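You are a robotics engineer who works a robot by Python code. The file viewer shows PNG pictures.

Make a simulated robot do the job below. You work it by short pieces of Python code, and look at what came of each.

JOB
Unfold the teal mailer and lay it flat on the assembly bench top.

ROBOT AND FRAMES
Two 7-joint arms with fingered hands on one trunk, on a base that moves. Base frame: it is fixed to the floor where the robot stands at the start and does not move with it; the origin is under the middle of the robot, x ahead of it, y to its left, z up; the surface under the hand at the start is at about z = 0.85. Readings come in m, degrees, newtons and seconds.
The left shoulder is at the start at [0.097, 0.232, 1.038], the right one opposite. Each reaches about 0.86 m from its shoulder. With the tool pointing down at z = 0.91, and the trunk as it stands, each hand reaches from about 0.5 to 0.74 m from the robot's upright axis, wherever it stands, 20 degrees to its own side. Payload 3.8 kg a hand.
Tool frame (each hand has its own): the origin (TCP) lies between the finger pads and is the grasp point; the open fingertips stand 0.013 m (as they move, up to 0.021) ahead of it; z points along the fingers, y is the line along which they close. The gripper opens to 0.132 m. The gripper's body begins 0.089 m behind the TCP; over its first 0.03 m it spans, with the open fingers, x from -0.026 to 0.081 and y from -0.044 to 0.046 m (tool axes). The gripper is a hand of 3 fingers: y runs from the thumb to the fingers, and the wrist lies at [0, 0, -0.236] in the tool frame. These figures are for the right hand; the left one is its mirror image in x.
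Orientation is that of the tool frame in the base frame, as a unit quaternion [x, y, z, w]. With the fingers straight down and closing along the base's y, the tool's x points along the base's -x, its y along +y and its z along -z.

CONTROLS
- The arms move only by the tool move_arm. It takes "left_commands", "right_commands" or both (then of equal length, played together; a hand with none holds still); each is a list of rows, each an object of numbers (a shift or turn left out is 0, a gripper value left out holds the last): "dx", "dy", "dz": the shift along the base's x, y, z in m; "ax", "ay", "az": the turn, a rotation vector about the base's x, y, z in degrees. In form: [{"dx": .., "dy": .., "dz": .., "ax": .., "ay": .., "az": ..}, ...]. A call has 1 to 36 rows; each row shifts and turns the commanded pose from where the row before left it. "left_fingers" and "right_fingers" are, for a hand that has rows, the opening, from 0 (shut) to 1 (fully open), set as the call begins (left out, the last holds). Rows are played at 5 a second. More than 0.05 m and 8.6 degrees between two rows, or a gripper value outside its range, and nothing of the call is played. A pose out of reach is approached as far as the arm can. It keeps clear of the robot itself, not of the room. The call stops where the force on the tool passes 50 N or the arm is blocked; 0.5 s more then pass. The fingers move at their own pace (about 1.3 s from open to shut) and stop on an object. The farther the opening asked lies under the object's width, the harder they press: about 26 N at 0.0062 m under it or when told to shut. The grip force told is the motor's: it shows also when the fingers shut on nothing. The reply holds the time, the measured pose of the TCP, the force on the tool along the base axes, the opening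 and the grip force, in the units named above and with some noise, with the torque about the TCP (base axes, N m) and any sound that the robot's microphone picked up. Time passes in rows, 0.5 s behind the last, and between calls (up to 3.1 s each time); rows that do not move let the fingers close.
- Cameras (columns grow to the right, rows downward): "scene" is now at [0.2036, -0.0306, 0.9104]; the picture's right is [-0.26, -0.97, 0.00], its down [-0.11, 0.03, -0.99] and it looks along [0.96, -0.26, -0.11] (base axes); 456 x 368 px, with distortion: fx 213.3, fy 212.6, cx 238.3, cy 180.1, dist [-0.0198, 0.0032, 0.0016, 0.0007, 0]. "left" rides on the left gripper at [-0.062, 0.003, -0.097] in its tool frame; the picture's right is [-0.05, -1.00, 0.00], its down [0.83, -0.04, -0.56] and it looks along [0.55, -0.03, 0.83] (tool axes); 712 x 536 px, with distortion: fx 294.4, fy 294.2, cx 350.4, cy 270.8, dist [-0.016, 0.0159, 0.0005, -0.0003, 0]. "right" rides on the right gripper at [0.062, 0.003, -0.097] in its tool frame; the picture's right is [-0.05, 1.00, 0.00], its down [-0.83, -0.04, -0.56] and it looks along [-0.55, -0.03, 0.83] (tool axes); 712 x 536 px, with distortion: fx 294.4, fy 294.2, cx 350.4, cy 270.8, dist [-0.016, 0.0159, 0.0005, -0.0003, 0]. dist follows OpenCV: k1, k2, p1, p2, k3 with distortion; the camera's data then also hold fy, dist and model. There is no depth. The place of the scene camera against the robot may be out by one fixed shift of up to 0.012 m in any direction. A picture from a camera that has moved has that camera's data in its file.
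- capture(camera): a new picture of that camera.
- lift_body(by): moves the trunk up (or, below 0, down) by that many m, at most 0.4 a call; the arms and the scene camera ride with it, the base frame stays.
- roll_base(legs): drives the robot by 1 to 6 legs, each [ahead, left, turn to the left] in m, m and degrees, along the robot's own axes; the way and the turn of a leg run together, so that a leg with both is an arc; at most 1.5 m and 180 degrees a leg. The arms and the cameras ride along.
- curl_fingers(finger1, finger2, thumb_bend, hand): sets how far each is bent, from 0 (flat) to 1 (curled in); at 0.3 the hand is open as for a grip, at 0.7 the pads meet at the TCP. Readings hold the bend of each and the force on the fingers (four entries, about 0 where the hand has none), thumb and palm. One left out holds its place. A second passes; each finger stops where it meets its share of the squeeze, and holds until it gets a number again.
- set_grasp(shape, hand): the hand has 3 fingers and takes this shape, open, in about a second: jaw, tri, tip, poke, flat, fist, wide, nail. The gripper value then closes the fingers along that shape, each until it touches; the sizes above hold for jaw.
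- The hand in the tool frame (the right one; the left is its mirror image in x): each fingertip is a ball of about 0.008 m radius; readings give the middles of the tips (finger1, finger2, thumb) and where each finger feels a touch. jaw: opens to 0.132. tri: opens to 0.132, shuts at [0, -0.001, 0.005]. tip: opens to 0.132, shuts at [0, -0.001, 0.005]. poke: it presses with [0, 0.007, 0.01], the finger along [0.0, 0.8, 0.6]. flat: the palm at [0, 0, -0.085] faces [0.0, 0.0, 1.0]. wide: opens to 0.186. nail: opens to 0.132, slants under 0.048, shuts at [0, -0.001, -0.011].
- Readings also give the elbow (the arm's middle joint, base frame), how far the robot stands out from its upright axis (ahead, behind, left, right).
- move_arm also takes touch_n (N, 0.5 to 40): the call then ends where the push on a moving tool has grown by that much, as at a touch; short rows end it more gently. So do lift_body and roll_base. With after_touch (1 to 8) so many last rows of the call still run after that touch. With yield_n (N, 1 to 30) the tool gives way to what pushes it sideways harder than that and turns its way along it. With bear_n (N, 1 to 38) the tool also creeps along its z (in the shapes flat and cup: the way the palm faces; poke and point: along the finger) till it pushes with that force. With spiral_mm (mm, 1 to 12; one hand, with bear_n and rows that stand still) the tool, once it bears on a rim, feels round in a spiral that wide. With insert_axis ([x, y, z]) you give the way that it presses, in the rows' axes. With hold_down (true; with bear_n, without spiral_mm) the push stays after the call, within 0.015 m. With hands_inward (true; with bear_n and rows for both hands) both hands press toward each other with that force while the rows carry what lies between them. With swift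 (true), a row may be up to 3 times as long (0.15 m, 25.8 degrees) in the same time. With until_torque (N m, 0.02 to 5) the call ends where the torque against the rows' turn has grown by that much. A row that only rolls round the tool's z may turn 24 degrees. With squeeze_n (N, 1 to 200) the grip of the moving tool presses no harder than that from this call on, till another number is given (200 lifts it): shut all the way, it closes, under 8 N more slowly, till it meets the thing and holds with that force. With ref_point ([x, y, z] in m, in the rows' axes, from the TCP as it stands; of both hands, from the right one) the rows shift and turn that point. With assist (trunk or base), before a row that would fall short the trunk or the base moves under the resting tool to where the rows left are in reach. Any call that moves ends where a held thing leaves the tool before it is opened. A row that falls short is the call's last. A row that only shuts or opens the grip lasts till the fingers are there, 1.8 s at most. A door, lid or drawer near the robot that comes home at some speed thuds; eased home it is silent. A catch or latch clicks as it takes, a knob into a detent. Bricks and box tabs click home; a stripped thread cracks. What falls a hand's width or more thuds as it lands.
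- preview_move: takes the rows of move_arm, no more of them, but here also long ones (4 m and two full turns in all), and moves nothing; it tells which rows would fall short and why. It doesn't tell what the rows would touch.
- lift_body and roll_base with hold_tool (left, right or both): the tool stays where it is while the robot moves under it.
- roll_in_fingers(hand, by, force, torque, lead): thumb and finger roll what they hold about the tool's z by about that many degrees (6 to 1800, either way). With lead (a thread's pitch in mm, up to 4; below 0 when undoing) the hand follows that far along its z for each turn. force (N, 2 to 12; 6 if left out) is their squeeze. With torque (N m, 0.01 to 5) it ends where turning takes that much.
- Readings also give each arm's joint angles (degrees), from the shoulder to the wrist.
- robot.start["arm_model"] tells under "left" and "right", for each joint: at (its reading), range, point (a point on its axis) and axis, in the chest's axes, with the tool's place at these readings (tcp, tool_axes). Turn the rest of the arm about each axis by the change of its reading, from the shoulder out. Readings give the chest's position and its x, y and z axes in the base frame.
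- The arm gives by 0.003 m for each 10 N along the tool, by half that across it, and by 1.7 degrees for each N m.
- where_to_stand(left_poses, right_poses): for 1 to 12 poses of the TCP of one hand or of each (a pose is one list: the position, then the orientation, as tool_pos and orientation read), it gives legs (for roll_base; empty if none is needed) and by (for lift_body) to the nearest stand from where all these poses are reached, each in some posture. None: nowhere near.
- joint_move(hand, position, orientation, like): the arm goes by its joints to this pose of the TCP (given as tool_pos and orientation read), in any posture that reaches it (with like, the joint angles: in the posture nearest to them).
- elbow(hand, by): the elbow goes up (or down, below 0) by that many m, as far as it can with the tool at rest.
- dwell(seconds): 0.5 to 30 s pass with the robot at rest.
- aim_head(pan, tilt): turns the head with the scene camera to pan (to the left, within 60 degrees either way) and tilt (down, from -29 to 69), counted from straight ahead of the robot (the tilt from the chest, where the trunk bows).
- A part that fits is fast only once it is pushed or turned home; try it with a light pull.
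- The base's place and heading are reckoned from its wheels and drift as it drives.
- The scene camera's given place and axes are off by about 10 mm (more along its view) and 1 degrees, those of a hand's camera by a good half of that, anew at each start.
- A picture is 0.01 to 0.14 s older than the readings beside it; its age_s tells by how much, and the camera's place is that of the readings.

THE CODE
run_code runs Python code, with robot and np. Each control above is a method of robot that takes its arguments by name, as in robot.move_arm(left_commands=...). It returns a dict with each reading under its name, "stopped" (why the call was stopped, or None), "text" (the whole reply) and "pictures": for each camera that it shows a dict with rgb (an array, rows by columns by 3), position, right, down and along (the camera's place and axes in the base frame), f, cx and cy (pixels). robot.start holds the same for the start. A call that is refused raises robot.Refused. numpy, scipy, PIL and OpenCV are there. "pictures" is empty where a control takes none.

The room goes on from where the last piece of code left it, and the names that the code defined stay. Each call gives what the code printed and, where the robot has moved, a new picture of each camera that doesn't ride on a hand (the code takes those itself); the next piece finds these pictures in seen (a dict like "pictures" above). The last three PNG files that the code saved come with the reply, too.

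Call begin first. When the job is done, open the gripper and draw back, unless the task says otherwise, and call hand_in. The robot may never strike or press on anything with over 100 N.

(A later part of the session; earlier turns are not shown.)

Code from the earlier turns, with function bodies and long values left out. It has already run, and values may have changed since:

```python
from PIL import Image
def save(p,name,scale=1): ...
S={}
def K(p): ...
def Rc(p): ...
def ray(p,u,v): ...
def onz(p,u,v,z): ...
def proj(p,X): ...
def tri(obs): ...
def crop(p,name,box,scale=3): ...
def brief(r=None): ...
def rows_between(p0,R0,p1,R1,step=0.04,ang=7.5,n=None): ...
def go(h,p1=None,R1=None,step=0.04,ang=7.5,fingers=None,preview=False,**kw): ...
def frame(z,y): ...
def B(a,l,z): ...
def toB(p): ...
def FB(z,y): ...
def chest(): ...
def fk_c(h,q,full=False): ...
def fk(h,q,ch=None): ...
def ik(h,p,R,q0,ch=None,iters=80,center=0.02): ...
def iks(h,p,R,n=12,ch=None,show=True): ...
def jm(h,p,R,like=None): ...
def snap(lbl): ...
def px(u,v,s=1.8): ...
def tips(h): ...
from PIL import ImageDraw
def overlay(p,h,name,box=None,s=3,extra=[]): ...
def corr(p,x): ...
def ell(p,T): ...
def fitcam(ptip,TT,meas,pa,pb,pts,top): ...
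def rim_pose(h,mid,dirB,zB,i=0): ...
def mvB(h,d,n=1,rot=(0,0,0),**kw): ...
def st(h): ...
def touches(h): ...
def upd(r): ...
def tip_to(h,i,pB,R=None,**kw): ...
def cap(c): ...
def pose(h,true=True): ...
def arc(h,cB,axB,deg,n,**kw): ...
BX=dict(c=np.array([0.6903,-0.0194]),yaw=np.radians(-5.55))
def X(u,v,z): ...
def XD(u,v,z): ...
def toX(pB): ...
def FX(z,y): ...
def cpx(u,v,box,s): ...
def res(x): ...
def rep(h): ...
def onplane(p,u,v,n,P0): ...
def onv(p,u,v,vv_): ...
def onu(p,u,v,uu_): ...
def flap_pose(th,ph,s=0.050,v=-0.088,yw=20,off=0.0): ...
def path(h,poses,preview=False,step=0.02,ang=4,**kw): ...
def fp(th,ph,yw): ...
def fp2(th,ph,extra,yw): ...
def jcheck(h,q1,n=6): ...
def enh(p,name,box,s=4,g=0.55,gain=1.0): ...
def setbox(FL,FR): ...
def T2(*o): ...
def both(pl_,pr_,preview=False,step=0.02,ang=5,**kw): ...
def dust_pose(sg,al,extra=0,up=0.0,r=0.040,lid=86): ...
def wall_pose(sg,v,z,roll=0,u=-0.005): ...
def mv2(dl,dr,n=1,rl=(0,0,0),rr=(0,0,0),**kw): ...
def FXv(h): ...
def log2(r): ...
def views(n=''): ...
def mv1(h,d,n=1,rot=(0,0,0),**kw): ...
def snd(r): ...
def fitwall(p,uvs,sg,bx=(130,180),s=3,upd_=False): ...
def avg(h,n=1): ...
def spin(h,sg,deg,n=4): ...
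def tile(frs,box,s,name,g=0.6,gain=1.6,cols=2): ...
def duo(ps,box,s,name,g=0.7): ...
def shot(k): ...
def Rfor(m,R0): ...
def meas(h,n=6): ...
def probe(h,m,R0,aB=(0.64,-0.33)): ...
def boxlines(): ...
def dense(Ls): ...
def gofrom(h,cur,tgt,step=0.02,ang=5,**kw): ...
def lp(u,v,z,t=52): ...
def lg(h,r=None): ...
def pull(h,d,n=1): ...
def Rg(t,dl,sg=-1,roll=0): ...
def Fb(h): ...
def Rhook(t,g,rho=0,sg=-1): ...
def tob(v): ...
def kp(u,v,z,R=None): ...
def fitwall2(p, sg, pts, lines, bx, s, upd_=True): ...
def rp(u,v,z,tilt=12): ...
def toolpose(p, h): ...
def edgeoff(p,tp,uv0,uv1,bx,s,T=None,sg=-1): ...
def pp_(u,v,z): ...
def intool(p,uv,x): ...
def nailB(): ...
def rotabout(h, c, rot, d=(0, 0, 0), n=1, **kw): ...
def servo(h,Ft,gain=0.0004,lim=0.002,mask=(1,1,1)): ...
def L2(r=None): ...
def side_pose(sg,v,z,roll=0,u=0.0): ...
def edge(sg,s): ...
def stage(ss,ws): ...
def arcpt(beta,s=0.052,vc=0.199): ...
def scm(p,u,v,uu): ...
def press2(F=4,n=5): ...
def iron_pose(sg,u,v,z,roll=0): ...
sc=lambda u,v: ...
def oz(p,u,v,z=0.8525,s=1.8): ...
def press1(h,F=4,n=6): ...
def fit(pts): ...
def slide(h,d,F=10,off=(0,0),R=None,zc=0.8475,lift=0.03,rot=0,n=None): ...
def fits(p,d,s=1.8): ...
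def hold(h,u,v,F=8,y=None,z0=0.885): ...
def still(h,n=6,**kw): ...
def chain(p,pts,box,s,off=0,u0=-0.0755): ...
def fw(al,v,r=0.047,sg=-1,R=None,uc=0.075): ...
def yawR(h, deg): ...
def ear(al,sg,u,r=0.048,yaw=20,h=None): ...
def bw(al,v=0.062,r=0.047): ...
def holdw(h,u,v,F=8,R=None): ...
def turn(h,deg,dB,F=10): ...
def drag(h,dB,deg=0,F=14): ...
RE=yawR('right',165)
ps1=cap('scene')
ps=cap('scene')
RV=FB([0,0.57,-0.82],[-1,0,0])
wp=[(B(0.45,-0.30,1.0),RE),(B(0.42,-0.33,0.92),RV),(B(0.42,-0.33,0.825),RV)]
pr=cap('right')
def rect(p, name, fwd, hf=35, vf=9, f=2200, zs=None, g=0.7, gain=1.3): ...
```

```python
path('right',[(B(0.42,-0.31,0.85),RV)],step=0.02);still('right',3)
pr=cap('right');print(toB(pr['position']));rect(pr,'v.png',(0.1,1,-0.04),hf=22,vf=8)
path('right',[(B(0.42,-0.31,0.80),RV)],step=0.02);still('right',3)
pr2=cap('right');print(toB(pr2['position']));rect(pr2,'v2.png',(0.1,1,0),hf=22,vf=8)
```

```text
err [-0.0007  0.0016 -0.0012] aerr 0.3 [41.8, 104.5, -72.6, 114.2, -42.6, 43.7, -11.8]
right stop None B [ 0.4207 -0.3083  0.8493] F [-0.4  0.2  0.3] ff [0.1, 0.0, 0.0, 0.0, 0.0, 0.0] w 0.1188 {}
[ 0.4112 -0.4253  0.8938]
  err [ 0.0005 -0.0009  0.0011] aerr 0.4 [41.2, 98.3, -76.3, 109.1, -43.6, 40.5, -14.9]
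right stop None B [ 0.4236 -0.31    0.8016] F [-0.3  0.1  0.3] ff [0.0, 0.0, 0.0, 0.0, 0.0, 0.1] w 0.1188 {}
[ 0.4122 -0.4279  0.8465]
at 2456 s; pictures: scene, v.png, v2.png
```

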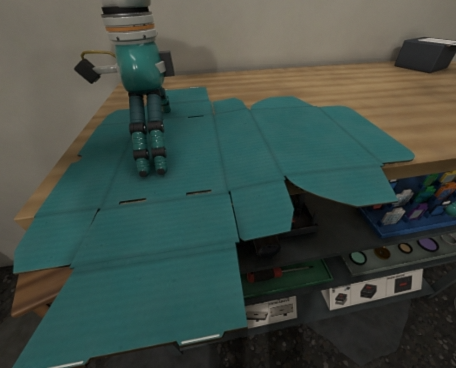

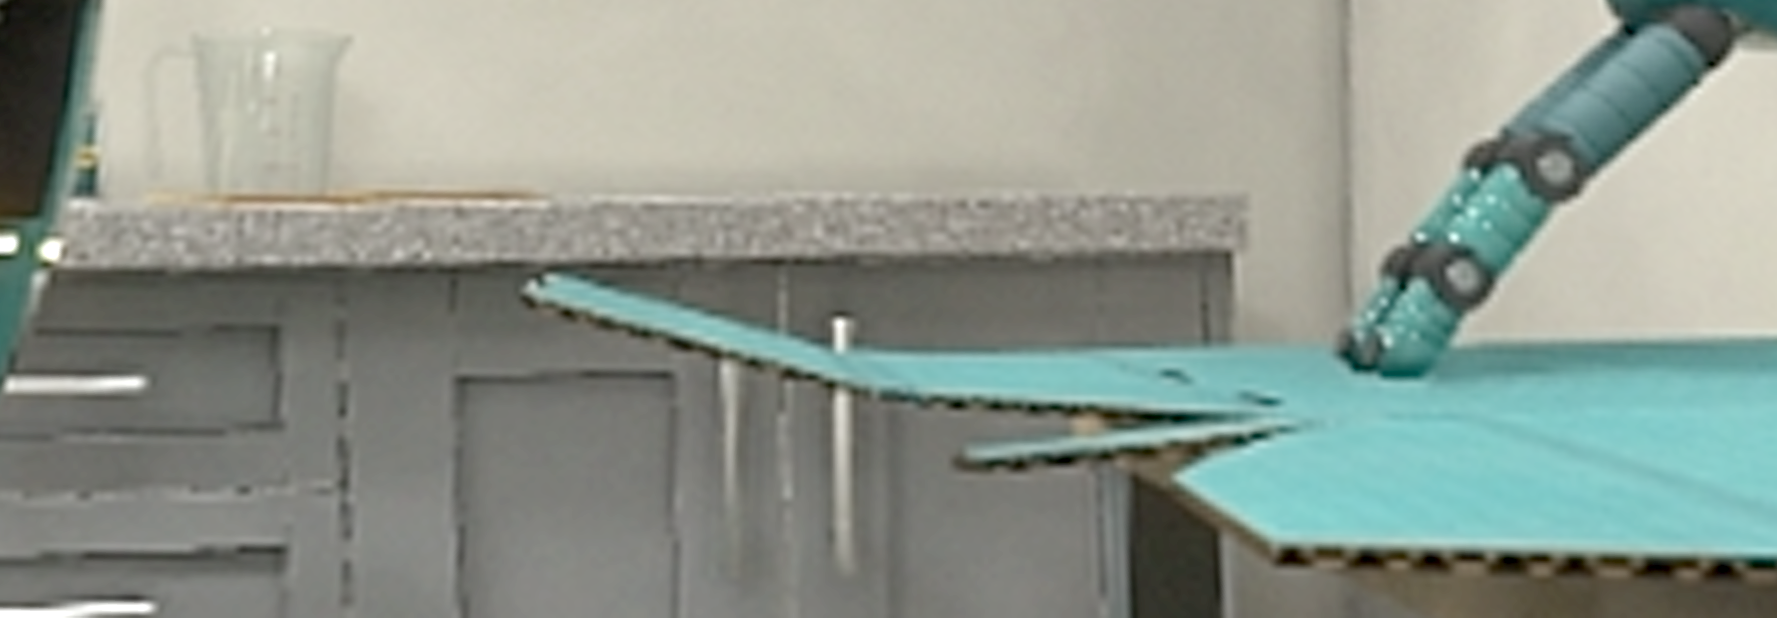

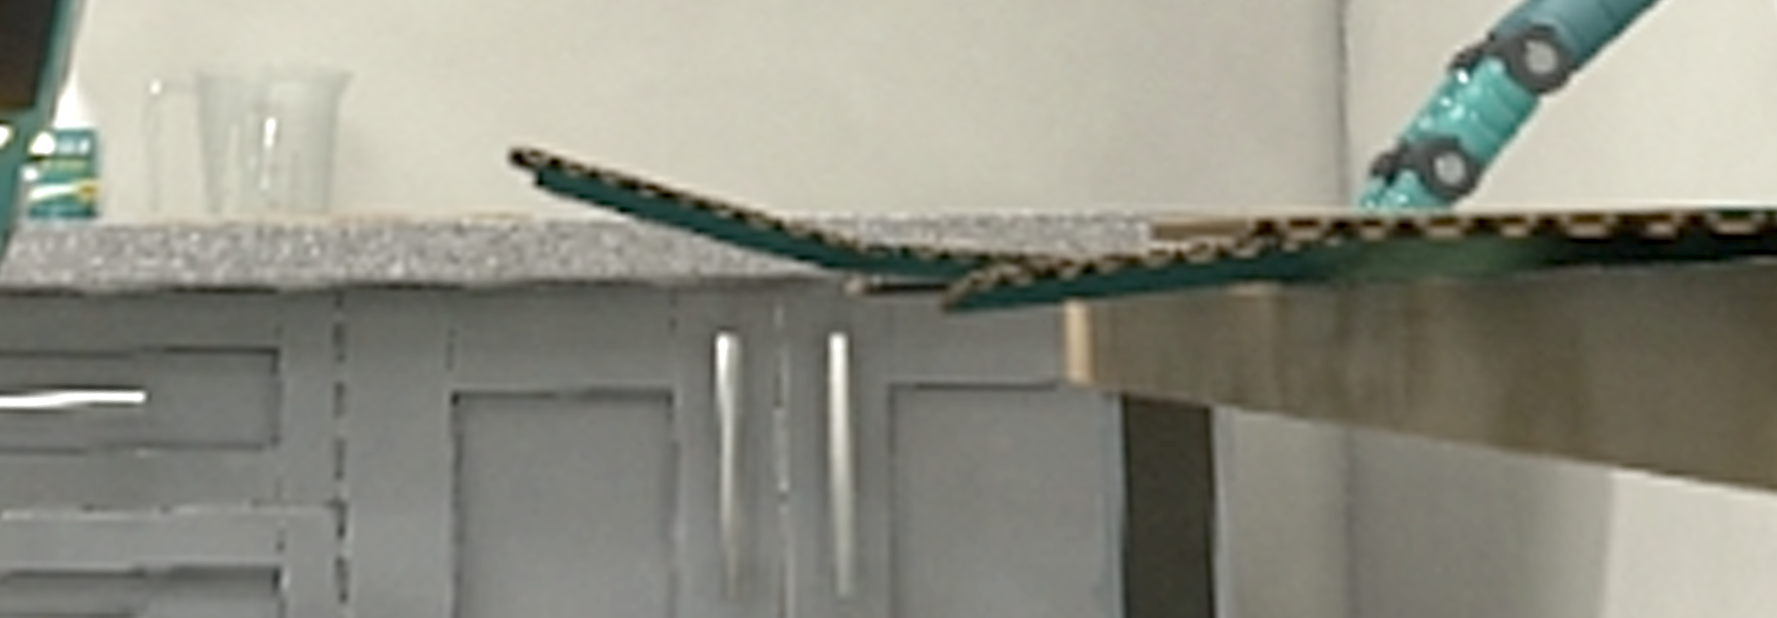

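```python
path('right',[(B(0.42,-0.33,0.92),RV)],step=0.03);still('right',8,right_fingers=0.0)
path('right',[(B(0.46,-0.25,0.98),RE)],step=0.03,ang=6)
wp=[(B(*X(0.045,-0.173,0.93)),RE),ear(8,-1,0.045,r=0.06,yaw=165)]
path('right',wp+[ear(-6,-1,0.045,r=0.06,yaw=165)],preview=True,step=0.025)
path('right',wp,step=0.025)
path('right',[ear(-6,-1,0.045,r=0.06,yaw=165)],step=0.003);rep('right');still('right',6)
ps1=cap('scene')
path('right',[(B(*X(0.045,-0.173,0.93)),RE),(B(0.46,-0.2,0.98),RE)],step=0.02)
ps=cap('scene');tile([ps1,ps],(0,100,320,368),3,'t.png',gain=1.3,cols=2)
```

```text
err [ 0.0005 -0.0001 -0.0003] aerr 0.2 [45.9, 113.3, -69.3, 114.9, -36.7, 53.6, -12.7]
right stop None B [ 0.4235 -0.3269  0.9206] F [-0.3 -0.2  0.2] ff [0.0, 0.1, 0.0, 0.1, 0.0, 0.1] w 0.1188 {}
  err [ 0.0032 -0.0014  0.0026] aerr 0.4 [68.1, 92.5, -54.2, 132.7, -82.0, 85.6, 73.1]
right stop None B [ 0.4628 -0.251   0.9811] F [-0.5  0.3  0.6] ff [0.0, 0.0, 0.0, 0.0, 0.1, 0.0] w 0.0 {}
16 every row is in reach
  err [-0.0011  0.0012 -0.0014] aerr 0.2 [79.6, 32.7, -72.8, 113.8, -104.2, 90.8, 111.0]
right stop None B [0.4762 0.0421 0.874 ] F [-0.1 -0.   0.2] ff [0.0, 0.0, 0.0, 0.0, 0.0, 0.0] w 0.0 {}
  err [-0.0012 -0.001  -0.0002] aerr 0.4 [78.3, 32.7, -74.0, 114.0, -106.0, 89.8, 110.7]
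right stop None B [0.4733 0.0412 0.8586] F [-0.5 -0.1  0.9] ff [0.0, 0.1, 0.1, 0.0, 0.0, 0.0] w 0.0 {}
  tips [[0.057, -0.1786, 0.8558], [0.0347, -0.1742, 0.8564], [0.0472, -0.1737, 0.8577]] touch []
  err [-0.0019 -0.0004 -0.0003] aerr 0.1 [71.2, 82.7, -53.6, 135.0, -83.6, 89.8, 84.5]
right stop None B [ 0.4597 -0.1998  0.9788] F [0.3 0.2 0.2] ff [0.0, 0.1, 0.1, 0.0, 0.0, 0.1] w 0.0 {}
at 2478 s; pictures: scene, t.png
```

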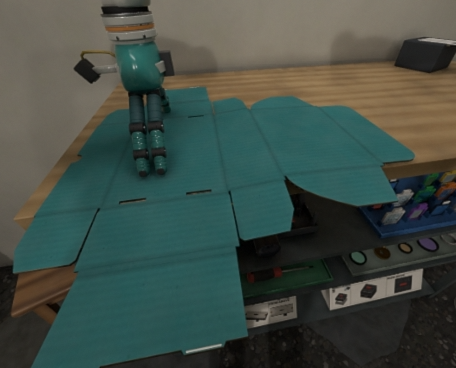

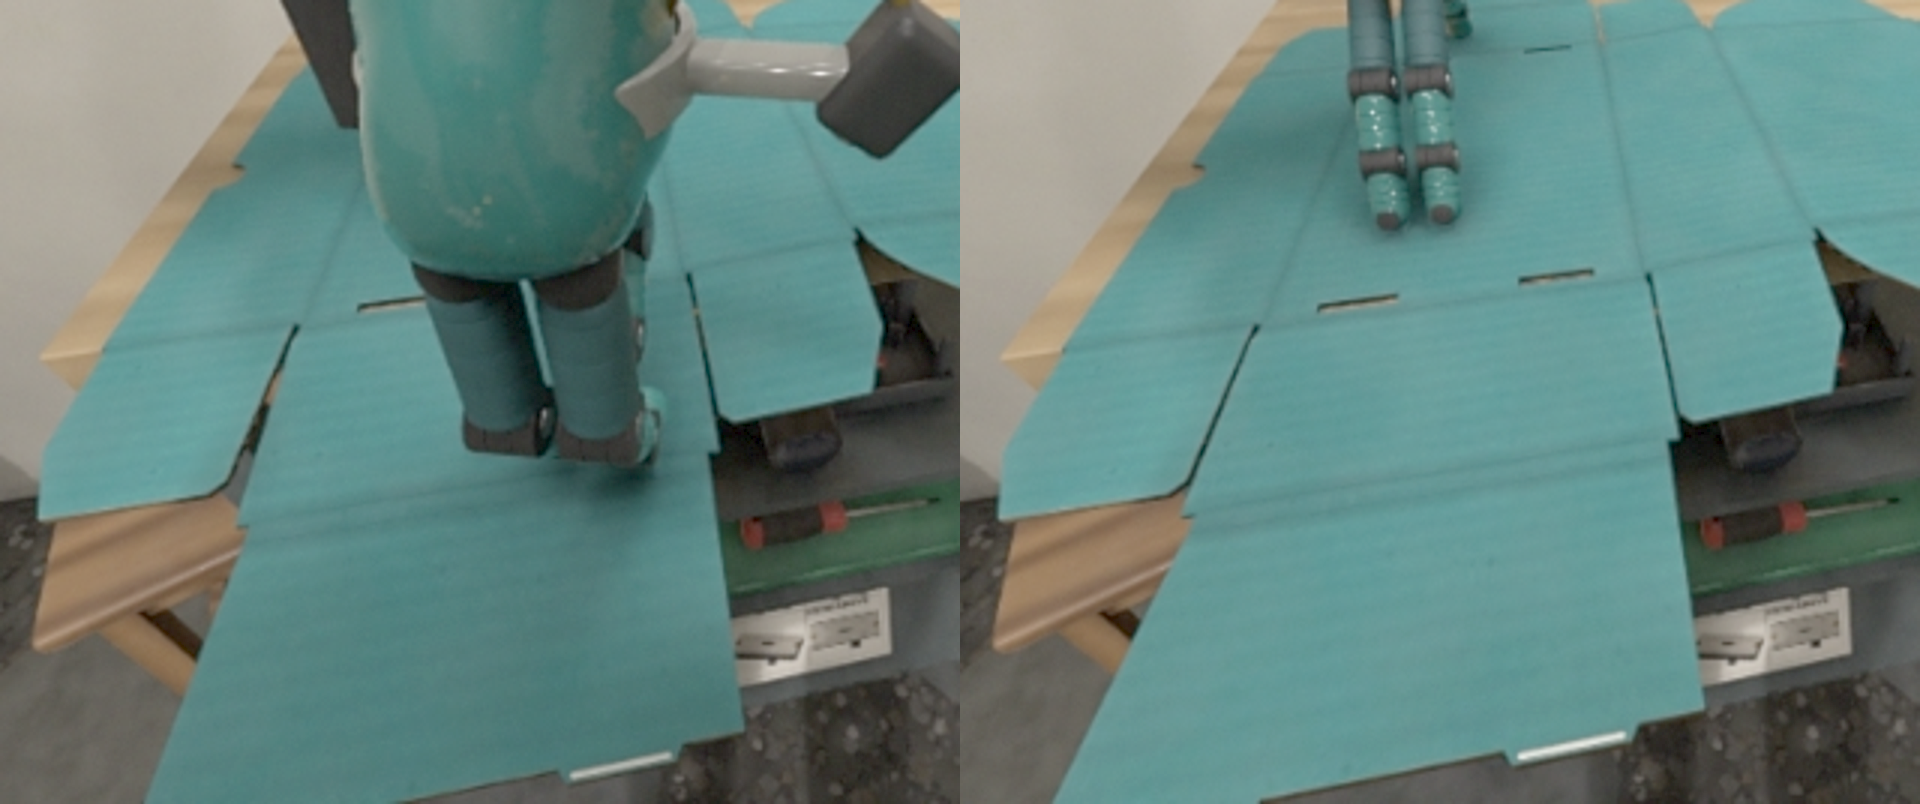

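```python
mv1('left',(0,0,0.02),n=2)
holdw('left',0.02,0.008,F=14)
drag('left',(0.048,0.0))
mv1('left',(0,0,0.02),n=2)
holdw('left',0.02,0.003,F=14)
drag('left',(0.042,0.0))
mv1('left',(0,0,0.10),n=5)
pl=cap('left');save(pl,'l.png',1.8)
```

```text
left stop None pos [ 0.6493 -0.1063  0.8615] err [-0.0001 -0.003  -0.0005] aerr 0.2 F [0.1, 0.3, -0.1] w 0.1847 0.1
left stop None pos [ 0.6512 -0.1023  0.8465] err [ 0.0018  0.001  -0.0005] aerr 0.5 F [-0.6, 0.5, 1.1] w 0.1855 0.1
l F [-1.2 -0.9 15.2] ff [5.2, 4.6, 0.0, 0.1, 5.4, 0.0] w 0.1858 tc-T(box mm) [[-0.1, -0.1, -5.9], [0.4, -0.8, -6.4], [-0.0, 0.2, -6.7]]  
l F [-1.2 -0.9 15.2] ff [5.2, 4.6, 0.0, 0.1, 5.4, 0.0] w 0.1858 tc-T(box mm) [[-0.1, -0.1, -5.9], [0.4, -0.8, -6.4], [-0.0, 0.2, -6.7]]  
l F [-0.4 -4.8 12. ] ff [3.3, 4.4, 0.0, 0.0, 4.6, 0.0] w 0.1858 tc-T(box mm) [[-0.6, 1.4, -5.8], [-0.1, -1.0, -5.9], [-0.9, 0.8, -7.1]]  []
[99.3, 18.4, -102.8, 50.2, -69.1, 68.4, 47.3] [0.08, 0.26, -0.06] [0.6991 0.0646 0.8455]
left stop None pos [ 0.6448 -0.103   0.8602] err [ 0.0003 -0.001  -0.0018] aerr 0.4 F [0.0, -0.4, 0.0] w 0.1858 0.0
left stop None pos [ 0.6435 -0.103   0.8475] err [-0.001  -0.001   0.0005] aerr 0.6 F [0.7, 0.1, 0.5] w 0.1858 0.0
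l F [-0.2 -3.1 13.7] ff [5.5, 5.3, 0.1, 0.0, 4.7, 0.1] w 0.1855 tc-T(box mm) [[0.6, -1.1, -6.2], [-0.8, -0.7, -5.7], [0.3, -0.3, -6.8]]  
l F [-1.6 -4.  15. ] ff [4.5, 4.2, 0.1, 0.0, 5.4, 0.1] w 0.1861 tc-T(box mm) [[0.5, -0.7, -6.3], [-1.8, -0.3, -5.6], [-0.2, -0.8, -6.1]]  
l F [ 0.5 -5.4 13.5] ff [5.1, 4.0, 0.0, 0.1, 4.7, 0.0] w 0.1861 tc-T(box mm) [[-0.6, 0.3, -5.9], [-1.0, 1.0, -6.5], [0.4, -0.8, -5.9]]  []
[99.7, 20.7, -102.6, 56.0, -70.3, 66.8, 51.3] [0.13, 0.42, -0.05] [0.6873 0.0647 0.8447]
at 2518 s; pictures: scene, l.png
```

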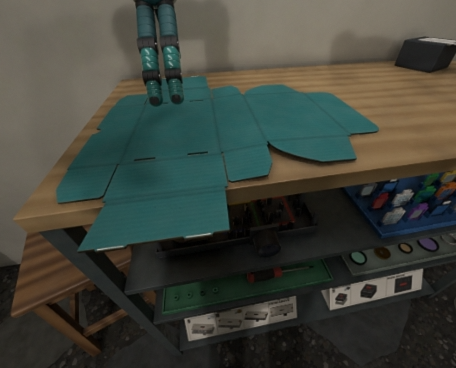

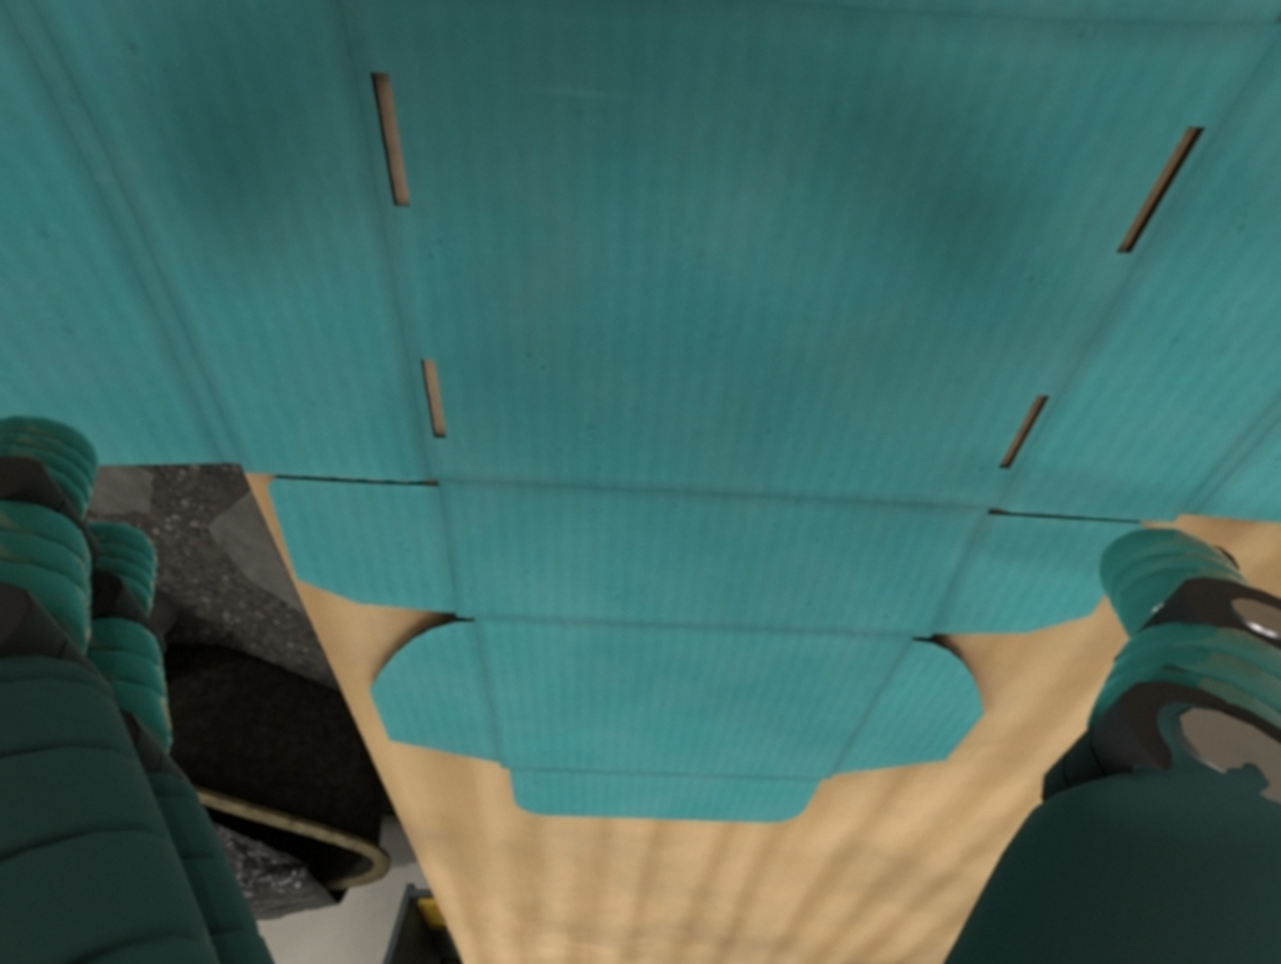

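```python
fits(pl,{'FR':[(380,73),(402,206)],'BR':[(428,360),(439,436)],'FL':[(1196,128),(1124,251)],'BL':[(1042,396),(1005,467)]})
print('edge',np.round(toX(oz(pl,246,472,.85)),4),np.round(toX(oz(pl,382,800,.85)),4))
holdw('left',-0.02,-0.02,F=8)
RE=yawR('right',170)
wp=[(B(*X(0.035,-0.25,0.95)),RE),(B(*X(0.035,-0.25,0.885)),RE)]
path('right',wp+[(B(*X(0.035,-0.243,0.838)),RE)],preview=True,step=0.025)
path('right',wp,step=0.025)
path('right',[(B(*X(0.035,-0.249,0.86)),RE),(B(*X(0.035,-0.243,0.838)),RE)],step=0.003);rep('right');lg('right');still('right',10)
ps1=cap('scene')
path('right',[(B(*X(0.035,-0.25,0.93)),RE),(B(0.46,-0.25,0.98),RE)],step=0.02)
ps=cap('scene');tile([ps1,ps],(0,100,320,330),3,'t.png',gain=1.3,cols=2)
path('right',[(B(0.42,-0.33,0.92),RV)],step=0.03,ang=6);still('right',8,right_fingers=0.9)
path('right',[(B(0.42,-0.33,0.83),RV)],step=0.02);still('right',3)
pr=cap('right');print(toB(pr['position']));rect(pr,'v.png',(0.25,1,-0.02),hf=22,vf=8)
```

```text
box [0.7324 0.0835] yaw -90.8 res mm [[1.2, -0.8], [1.3, -0.6], [1.6, 0.3], [1.2, 0.6], [-0.7, -0.9], [-1.1, 0.0], [-2.0, 0.5], [-1.6, 0.7]]
edge [ 0.0773 -0.1927  0.85  ] [ 0.3457 -0.1923  0.85  ]
left stop None pos [ 0.7146 -0.0812  0.8617] err [-0.0011 -0.0007 -0.0003] aerr 0.3 F [-0.3, 0.4, 0.2] w 0.1861 0.1
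left stop None pos [ 0.7162 -0.0807  0.8463] err [ 0.0005 -0.0002 -0.0007] aerr 0.4 F [0.9, 0.9, 1.5] w 0.1861 0.0
l F [-1.7 -1.4  8.3] ff [3.1, 2.5, 0.1, 0.1, 2.4, 0.0] w 0.1861 tc-T(box mm) [[-0.1, -0.2, -6.5], [-0.9, 0.2, -6.2], [0.3, -0.9, -7.5]]  
16 every row is in reach
  err [0.0031 0.0008 0.0008] aerr 0.4 [81.8, 31.0, -72.3, 110.5, -101.9, 91.2, 105.3]
right stop None B [0.4847 0.0548 0.8856] F [-0.3 -0.5 -0.1] ff [0.0, 0.0, 0.1, 0.0, 0.0, 0.0] w 0.0 {}
  err [-0.0009 -0.0003 -0.0012] aerr 0.4 [77.8, 29.8, -76.3, 107.5, -107.9, 87.4, 103.3]
right stop None B [0.4892 0.0521 0.8368] F [ 0.2 -0.   1.1] ff [0.0, 0.0, 0.0, 0.0, 0.0, 0.1] w 0.0 {}
  tips [[0.0466, -0.2461, 0.8328], [0.024, -0.2436, 0.8333], [0.0365, -0.2421, 0.8347]] touch []
r F [-0.1 -0.1 -0. ] ff [0.0, 0.0, 0.0, 0.0, 0.0, 0.1] w 0.0 tc-T(box mm) [None, None, None]  
  err [-0.0001  0.0007 -0.0012] aerr 0.6 [66.4, 92.4, -52.9, 132.9, -82.1, 85.1, 68.9]
right stop None B [ 0.4621 -0.2499  0.9783] F [ 1.3 -0.2 -0.5] ff [0.1, 0.1, 0.0, 0.0, 0.1, 0.0] w 0.0 {}
  err [ 0.0003 -0.0004  0.0008] aerr 0.5 [44.7, 114.1, -68.6, 115.3, -36.1, 52.8, -13.4]
right stop None B [ 0.4219 -0.3305  0.9206] F [ 0.6  0.8 -0.1] ff [0.0, 0.0, 0.0, 0.0, 0.0, 0.0] w 0.0 {}
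  err [ 0.      0.0007 -0.0004] aerr 0.4 [38.9, 102.5, -72.1, 108.8, -40.0, 45.3, -17.6]
right stop None B [ 0.4205 -0.3287  0.8288] F [-1.2 -1.   0.9] ff [0.1, 0.1, 0.0, 0.1, 0.0, 0.0] w 0.1184 {}
[ 0.4125 -0.4465  0.8748]
at 2552 s; pictures: scene, t.png, v.png
```

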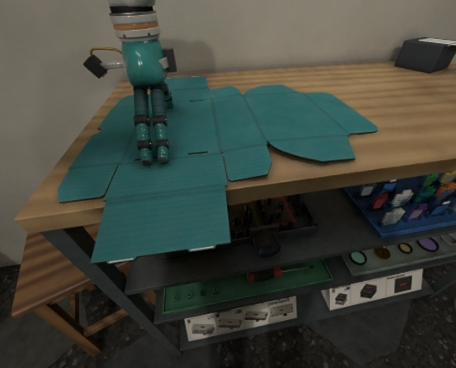

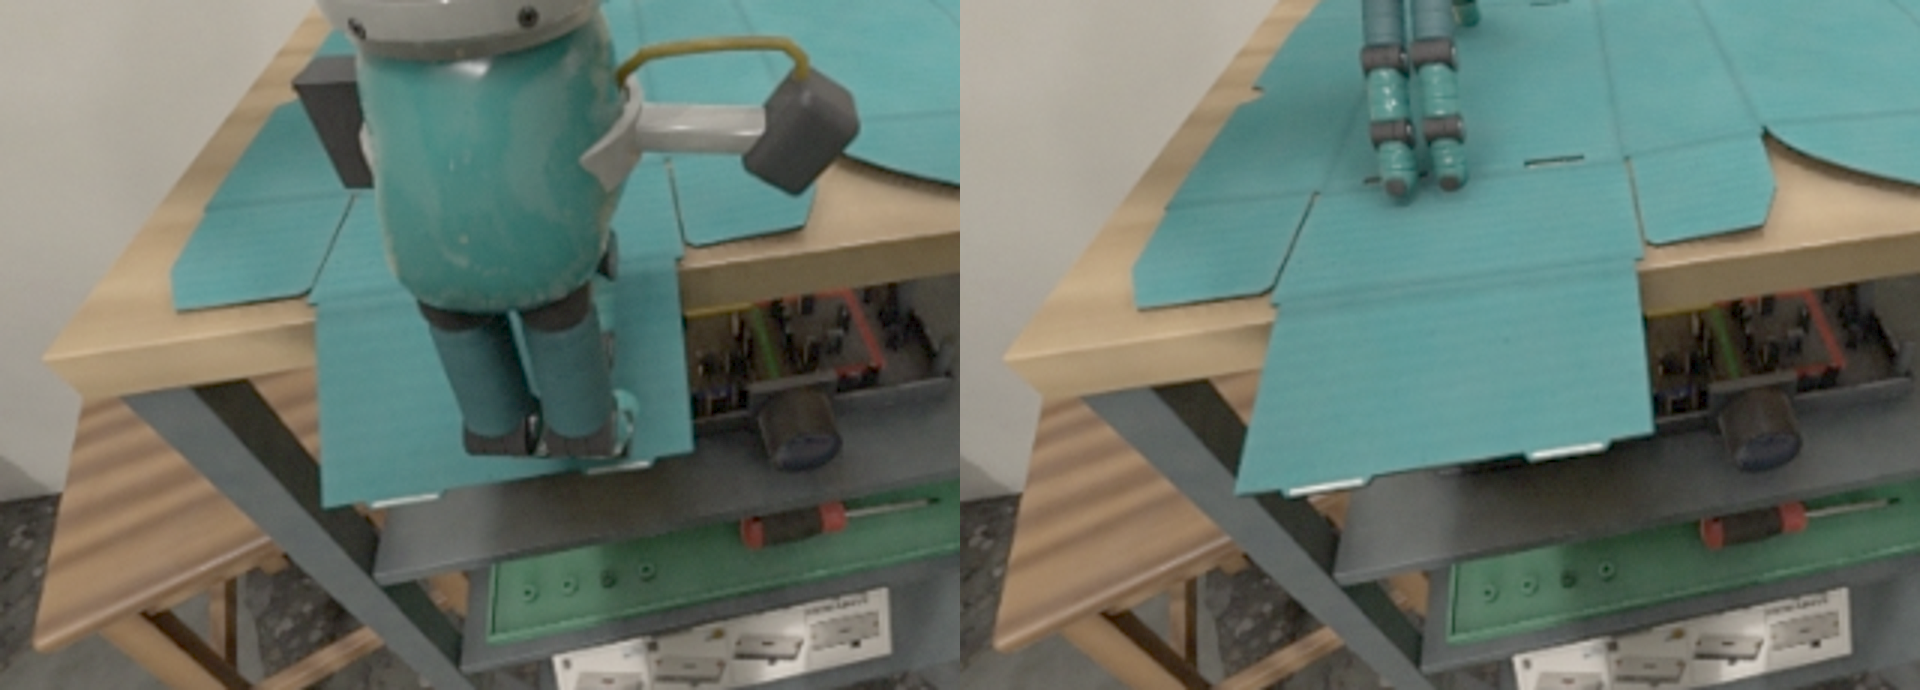

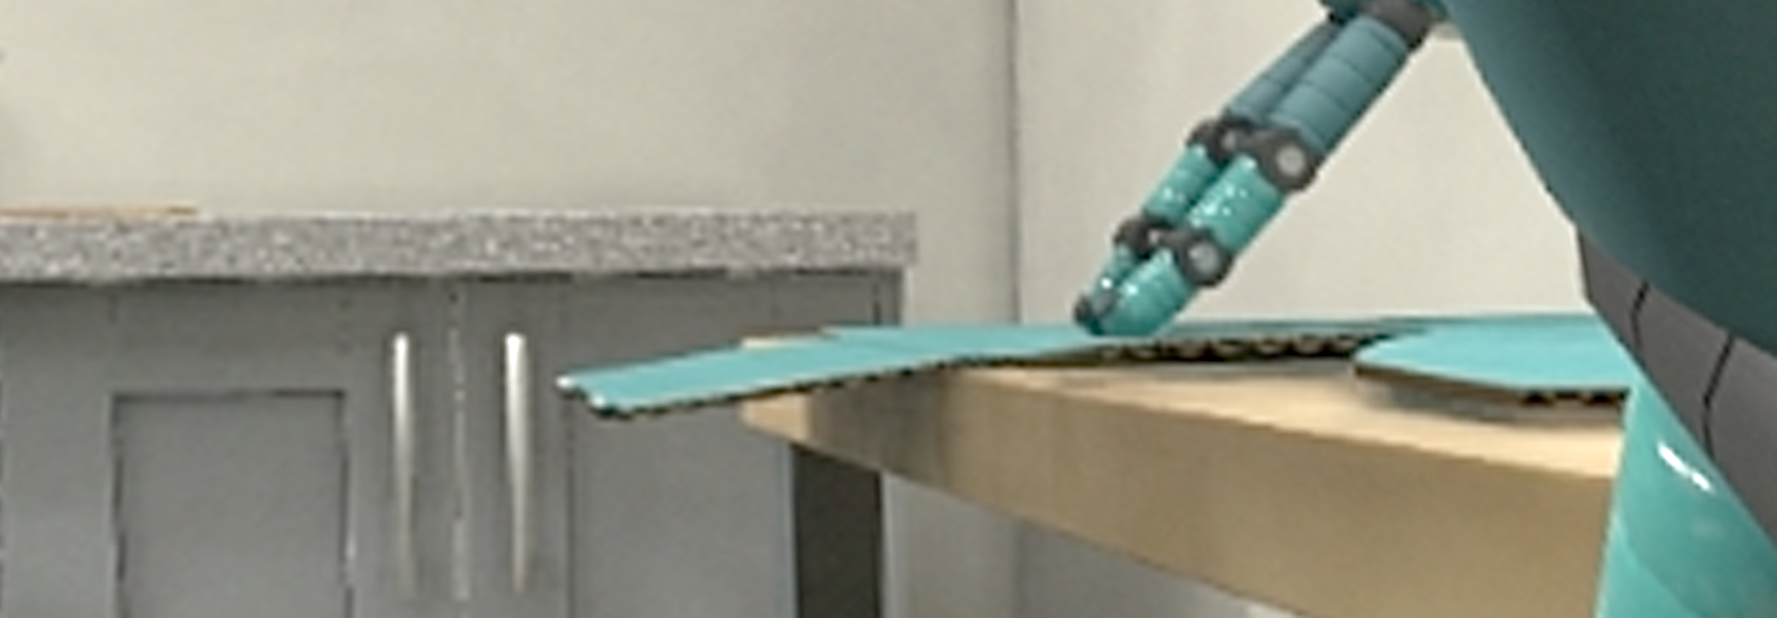

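```python
path('right',[(B(0.42,-0.33,0.92),RV),(B(0.48,-0.28,1.03),RE)],step=0.03,ang=6)
mv1('left',(0,0,0.10),n=5)
r=upd(robot.roll_base(legs=[[0.03,-0.09,0]]));print(r['stopped'],S['robot x, y, heading'])
upd(robot.aim_head(pan=0,tilt=35))
path('left',[(B(*X(0.03,-0.02,0.945)),FX([0,0,-1],[0,-1,0]))],step=0.03)
pl=cap('left');save(pl,'l.png',1.8)
```

```text
err [-0.0015  0.0005 -0.0004] aerr 0.2 [69.9, 95.9, -49.1, 126.2, -75.5, 90.7, 60.4]
right stop None B [ 0.4795 -0.2785  1.0283] F [-0.4 -0.7 -0.1] ff [0.0, 0.1, 0.1, 0.0, 0.0, 0.0] w 0.1184 {}
None [0.1567, -0.0758, -15.0]
  err [0.0004 0.0003 0.0011] aerr 0.3 [107.7, 39.1, -101.0, 74.2, -68.8, 71.7, 50.9]
left stop None B [0.7121 0.0529 0.9447] F [0.  0.6 0.1] ff [0.0, 0.1, 0.1, 0.0, 0.1, 0.0] w 0.1857 {}
at 2560 s; pictures: scene, l.png
```

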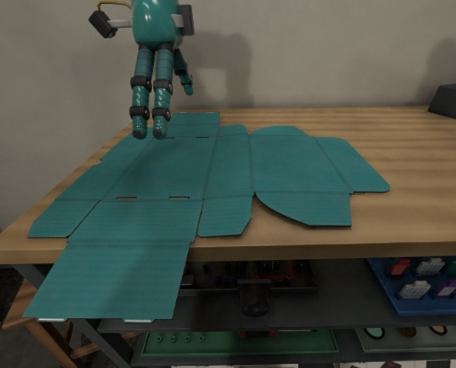

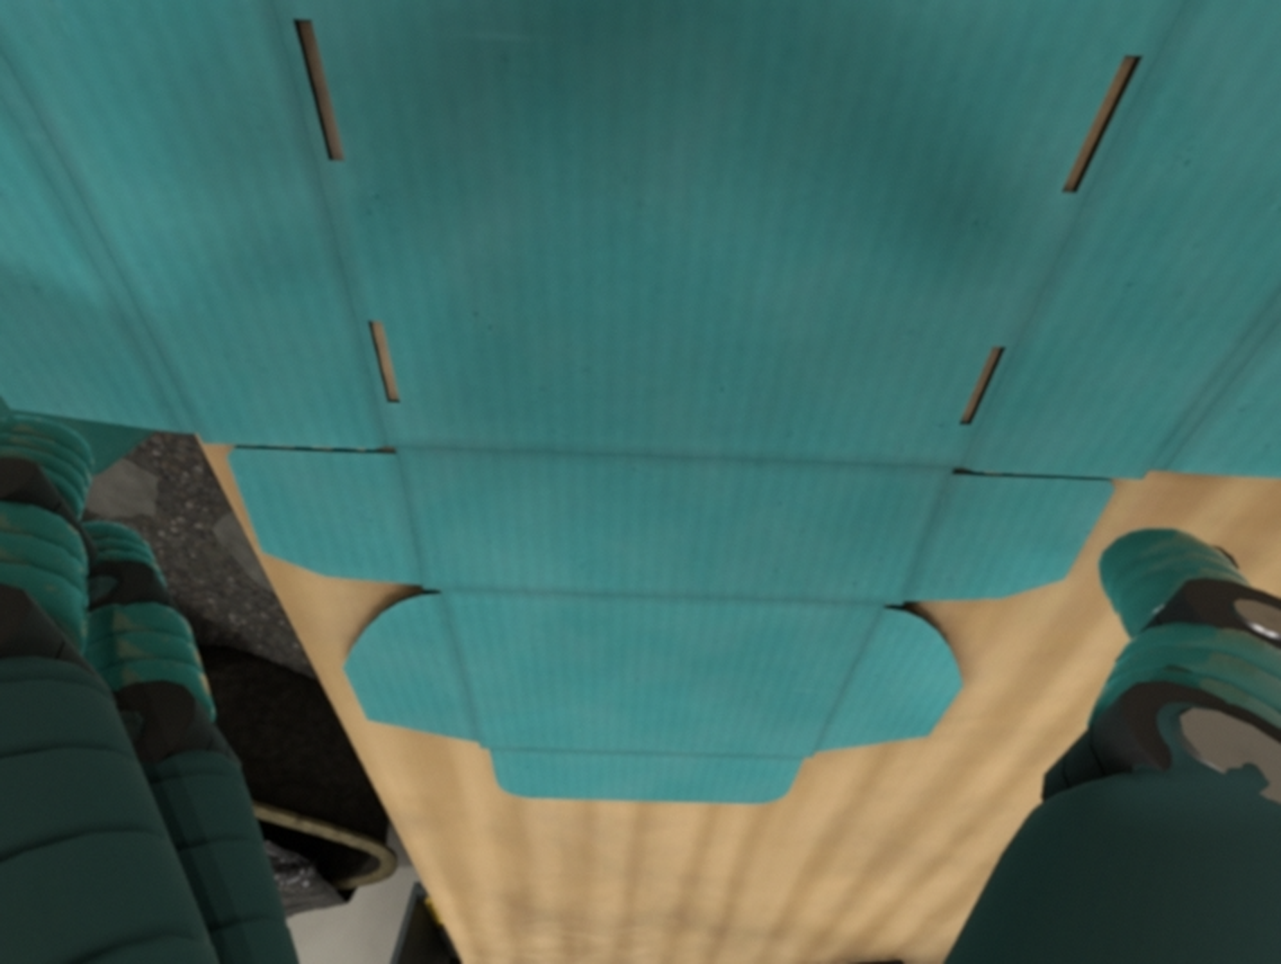

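```python
fits(pl,{'FR':[(304,20),(336,160)],'BR':[(376,321),(393,402)],'FL':[(1133,56),(1070,191)],'BL':[(999,348),(967,424)]})
print('edge',oz(pl,201,441,.85),oz(pl,384,820,.85))
holdw('left',0.03,-0.005,F=14)
drag('left',(-0.02,-0.075),deg=0)
drag('left',(-0.005,-0.02),deg=48)
mv1('left',(0,0,0.10),n=5)
pl=cap('left');save(pl,'l.png',1.8)
```

```text
box [0.7349 0.0837] yaw -90.7 res mm [[1.5, -0.7], [0.9, -0.3], [1.8, 0.6], [1.2, 0.2], [-1.3, -0.7], [-1.3, -0.0], [-1.7, 0.3], [-1.3, 0.6]]
edge [0.5394 0.0094 0.85  ] [ 0.5379 -0.3141  0.85  ]
left stop None pos [ 0.7185 -0.134   0.8621] err [-0.0007 -0.0009  0.0001] aerr 0.3 F [-0.1, -0.7, 0.8] w 0.1857 0.0
left stop None pos [ 0.7175 -0.1333  0.8469] err [-0.0018 -0.0001 -0.0001] aerr 0.5 F [-0.2, 0.9, 2.5] w 0.1857 0.0
l F [ 0.5 -2.5 12.8] ff [6.0, 2.8, 0.0, 0.1, 5.1, 0.1] w 0.1861 tc-T(box mm) [[1.6, -0.6, -6.7], [0.9, 0.2, -8.0], [0.5, -1.0, -7.1]]  
l F [ 0.2 -2.9 15.2] ff [7.7, 1.9, 0.0, 0.0, 6.1, 0.1] w 0.1861 tc-T(box mm) [[1.9, 0.2, -5.3], [0.4, -0.8, -6.1], [0.8, 0.1, -7.0]]  
l F [-5.3  1.4 16. ] ff [8.1, 1.2, 0.1, 0.0, 6.0, 0.1] w 0.1861 tc-T(box mm) [[1.5, -0.4, -4.6], [-0.8, 0.9, -6.9], [-0.3, -0.5, -6.7]]  []
[99.3, 22.0, -101.9, 58.9, -72.5, 67.1, 52.8] [0.11, 0.32, -0.1] [ 0.7111 -0.0185  0.8449]
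l F [-5.3  1.4 16. ] ff [8.1, 1.2, 0.1, 0.0, 6.0, 0.1] w 0.1861 tc-T(box mm) [[1.5, -0.4, -4.6], [-0.8, 0.9, -6.9], [-0.3, -0.5, -6.7]]  
l F [-0.9 -1.  17.2] ff [8.4, 2.9, 0.1, 0.1, 5.9, 0.0] w 0.1861 tc-T(box mm) [[0.1, -0.3, -6.1], [0.6, 0.4, -5.9], [1.0, -0.6, -7.1]]  []
l F [-1.4  0.1 15.7] ff [7.2, 2.1, 0.0, 0.0, 6.0, 0.0] w 0.186 tc-T(box mm) [[-0.9, -0.8, -5.6], [-0.8, 0.4, -7.8], [1.0, -0.5, -7.4]]  []
[101.7, 18.5, -105.8, 57.1, -67.6, 64.9, 99.4] [-0.1, 0.31, -0.72] [ 0.706  -0.0438  0.8452]
at 2593 s; pictures: scene, l.png
```

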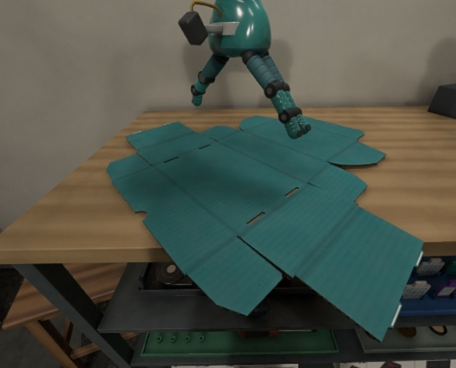

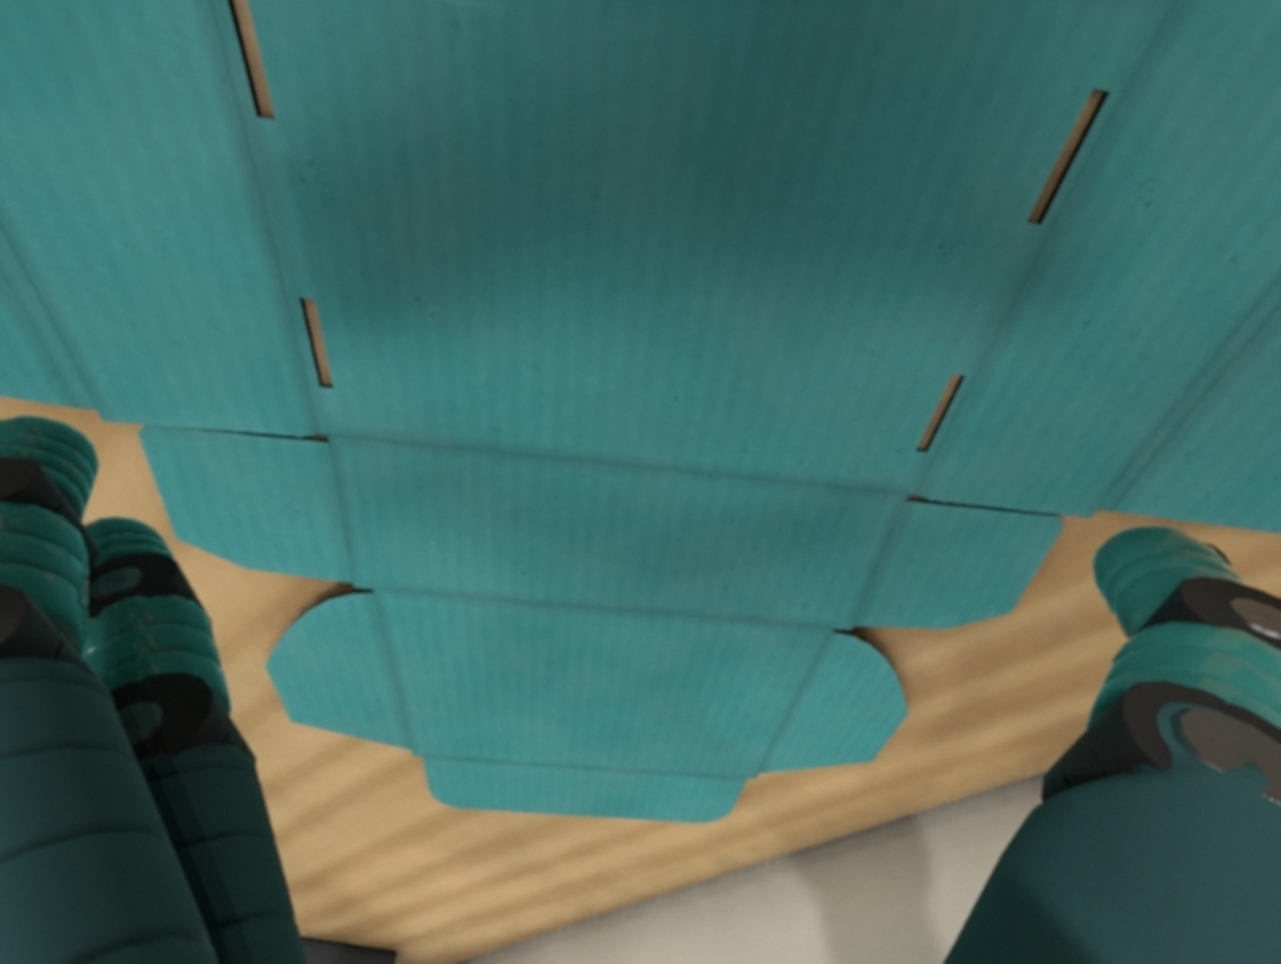

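```python
fits(pl,{'FR':[None,(266,118)],'BR':[(308,299),(326,386)],'FL':[(1100,91),(1035,222)],'BL':[(958,375),(922,450)]})
print('back edge',oz(pl,1040,776,.85),oz(pl,470,960,.85),'tuck',np.round(toX(oz(pl,460,807)),3),np.round(toX(oz(pl,705,822)),3))
holdw('left',0.03,0.0,F=14)
hp=toB(pose('left')[0]);print(hp)
drag('left',(0.705-hp[0],-0.065-hp[1]),deg=-np.degrees(BX['yaw'])*1.0)
mv1('left',(0,0,0.10),n=5)
pl=cap('left');save(pl,'l.png',1.8)
```

```text
box [ 0.6857 -0.0179] yaw -46.7 res mm [[1.5, 0.7], [1.3, 1.7], [1.0, 1.7], [-0.0, -1.6], [-0.4, -0.9], [-1.6, -0.9], [-1.8, -0.7]]
back edge [ 1.0753 -0.0216  0.85  ] [ 1.0742 -0.5634  0.85  ] tuck [ 0.353 -0.081  0.852] [0.351 0.085 0.852]
left stop None pos [ 0.6749 -0.2169  0.8633] err [0.0019 0.0007 0.0013] aerr 0.5 F [-0.4, -0.9, 0.6] w 0.1855 0.1
left stop None pos [ 0.6731 -0.2163  0.8467] err [-0.      0.0014 -0.0003] aerr 0.5 F [-1.1, 0.8, 0.9] w 0.1855 0.0
l F [-1.2 -0.1 13.7] ff [5.2, 3.7, 0.0, 0.0, 5.4, 0.1] w 0.1858 tc-T(box mm) [[0.1, -0.5, -5.8], [-1.5, 0.6, -5.3], [0.9, -0.1, -6.8]]  
[ 0.7059 -0.0401  0.844 ]
l F [-1.4 -0.5 15.8] ff [5.4, 5.1, 0.1, 0.1, 5.5, 0.1] w 0.1855 tc-T(box mm) [[0.1, -0.3, -5.8], [-0.1, -0.6, -5.6], [1.1, -0.9, -6.7]]  
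l F [-0.9  0.3 16.2] ff [5.3, 3.5, 0.0, 0.0, 6.7, 0.1] w 0.1862 tc-T(box mm) [[-0.1, -0.7, -6.0], [-0.3, -0.2, -6.1], [0.7, 0.1, -7.4]]  []
l F [-0.2 -0.1 14. ] ff [4.5, 4.1, 0.0, 0.0, 6.1, 0.1] w 0.1861 tc-T(box mm) [[0.6, 0.5, -5.5], [-0.5, -0.6, -6.5], [0.4, 1.4, -6.6]]  []
[103.1, 14.8, -108.2, 53.7, -64.6, 63.4, 141.6] [-0.25, 0.09, -0.54] [ 0.7073 -0.0659  0.8443]
at 2617 s; pictures: scene, l.png
```

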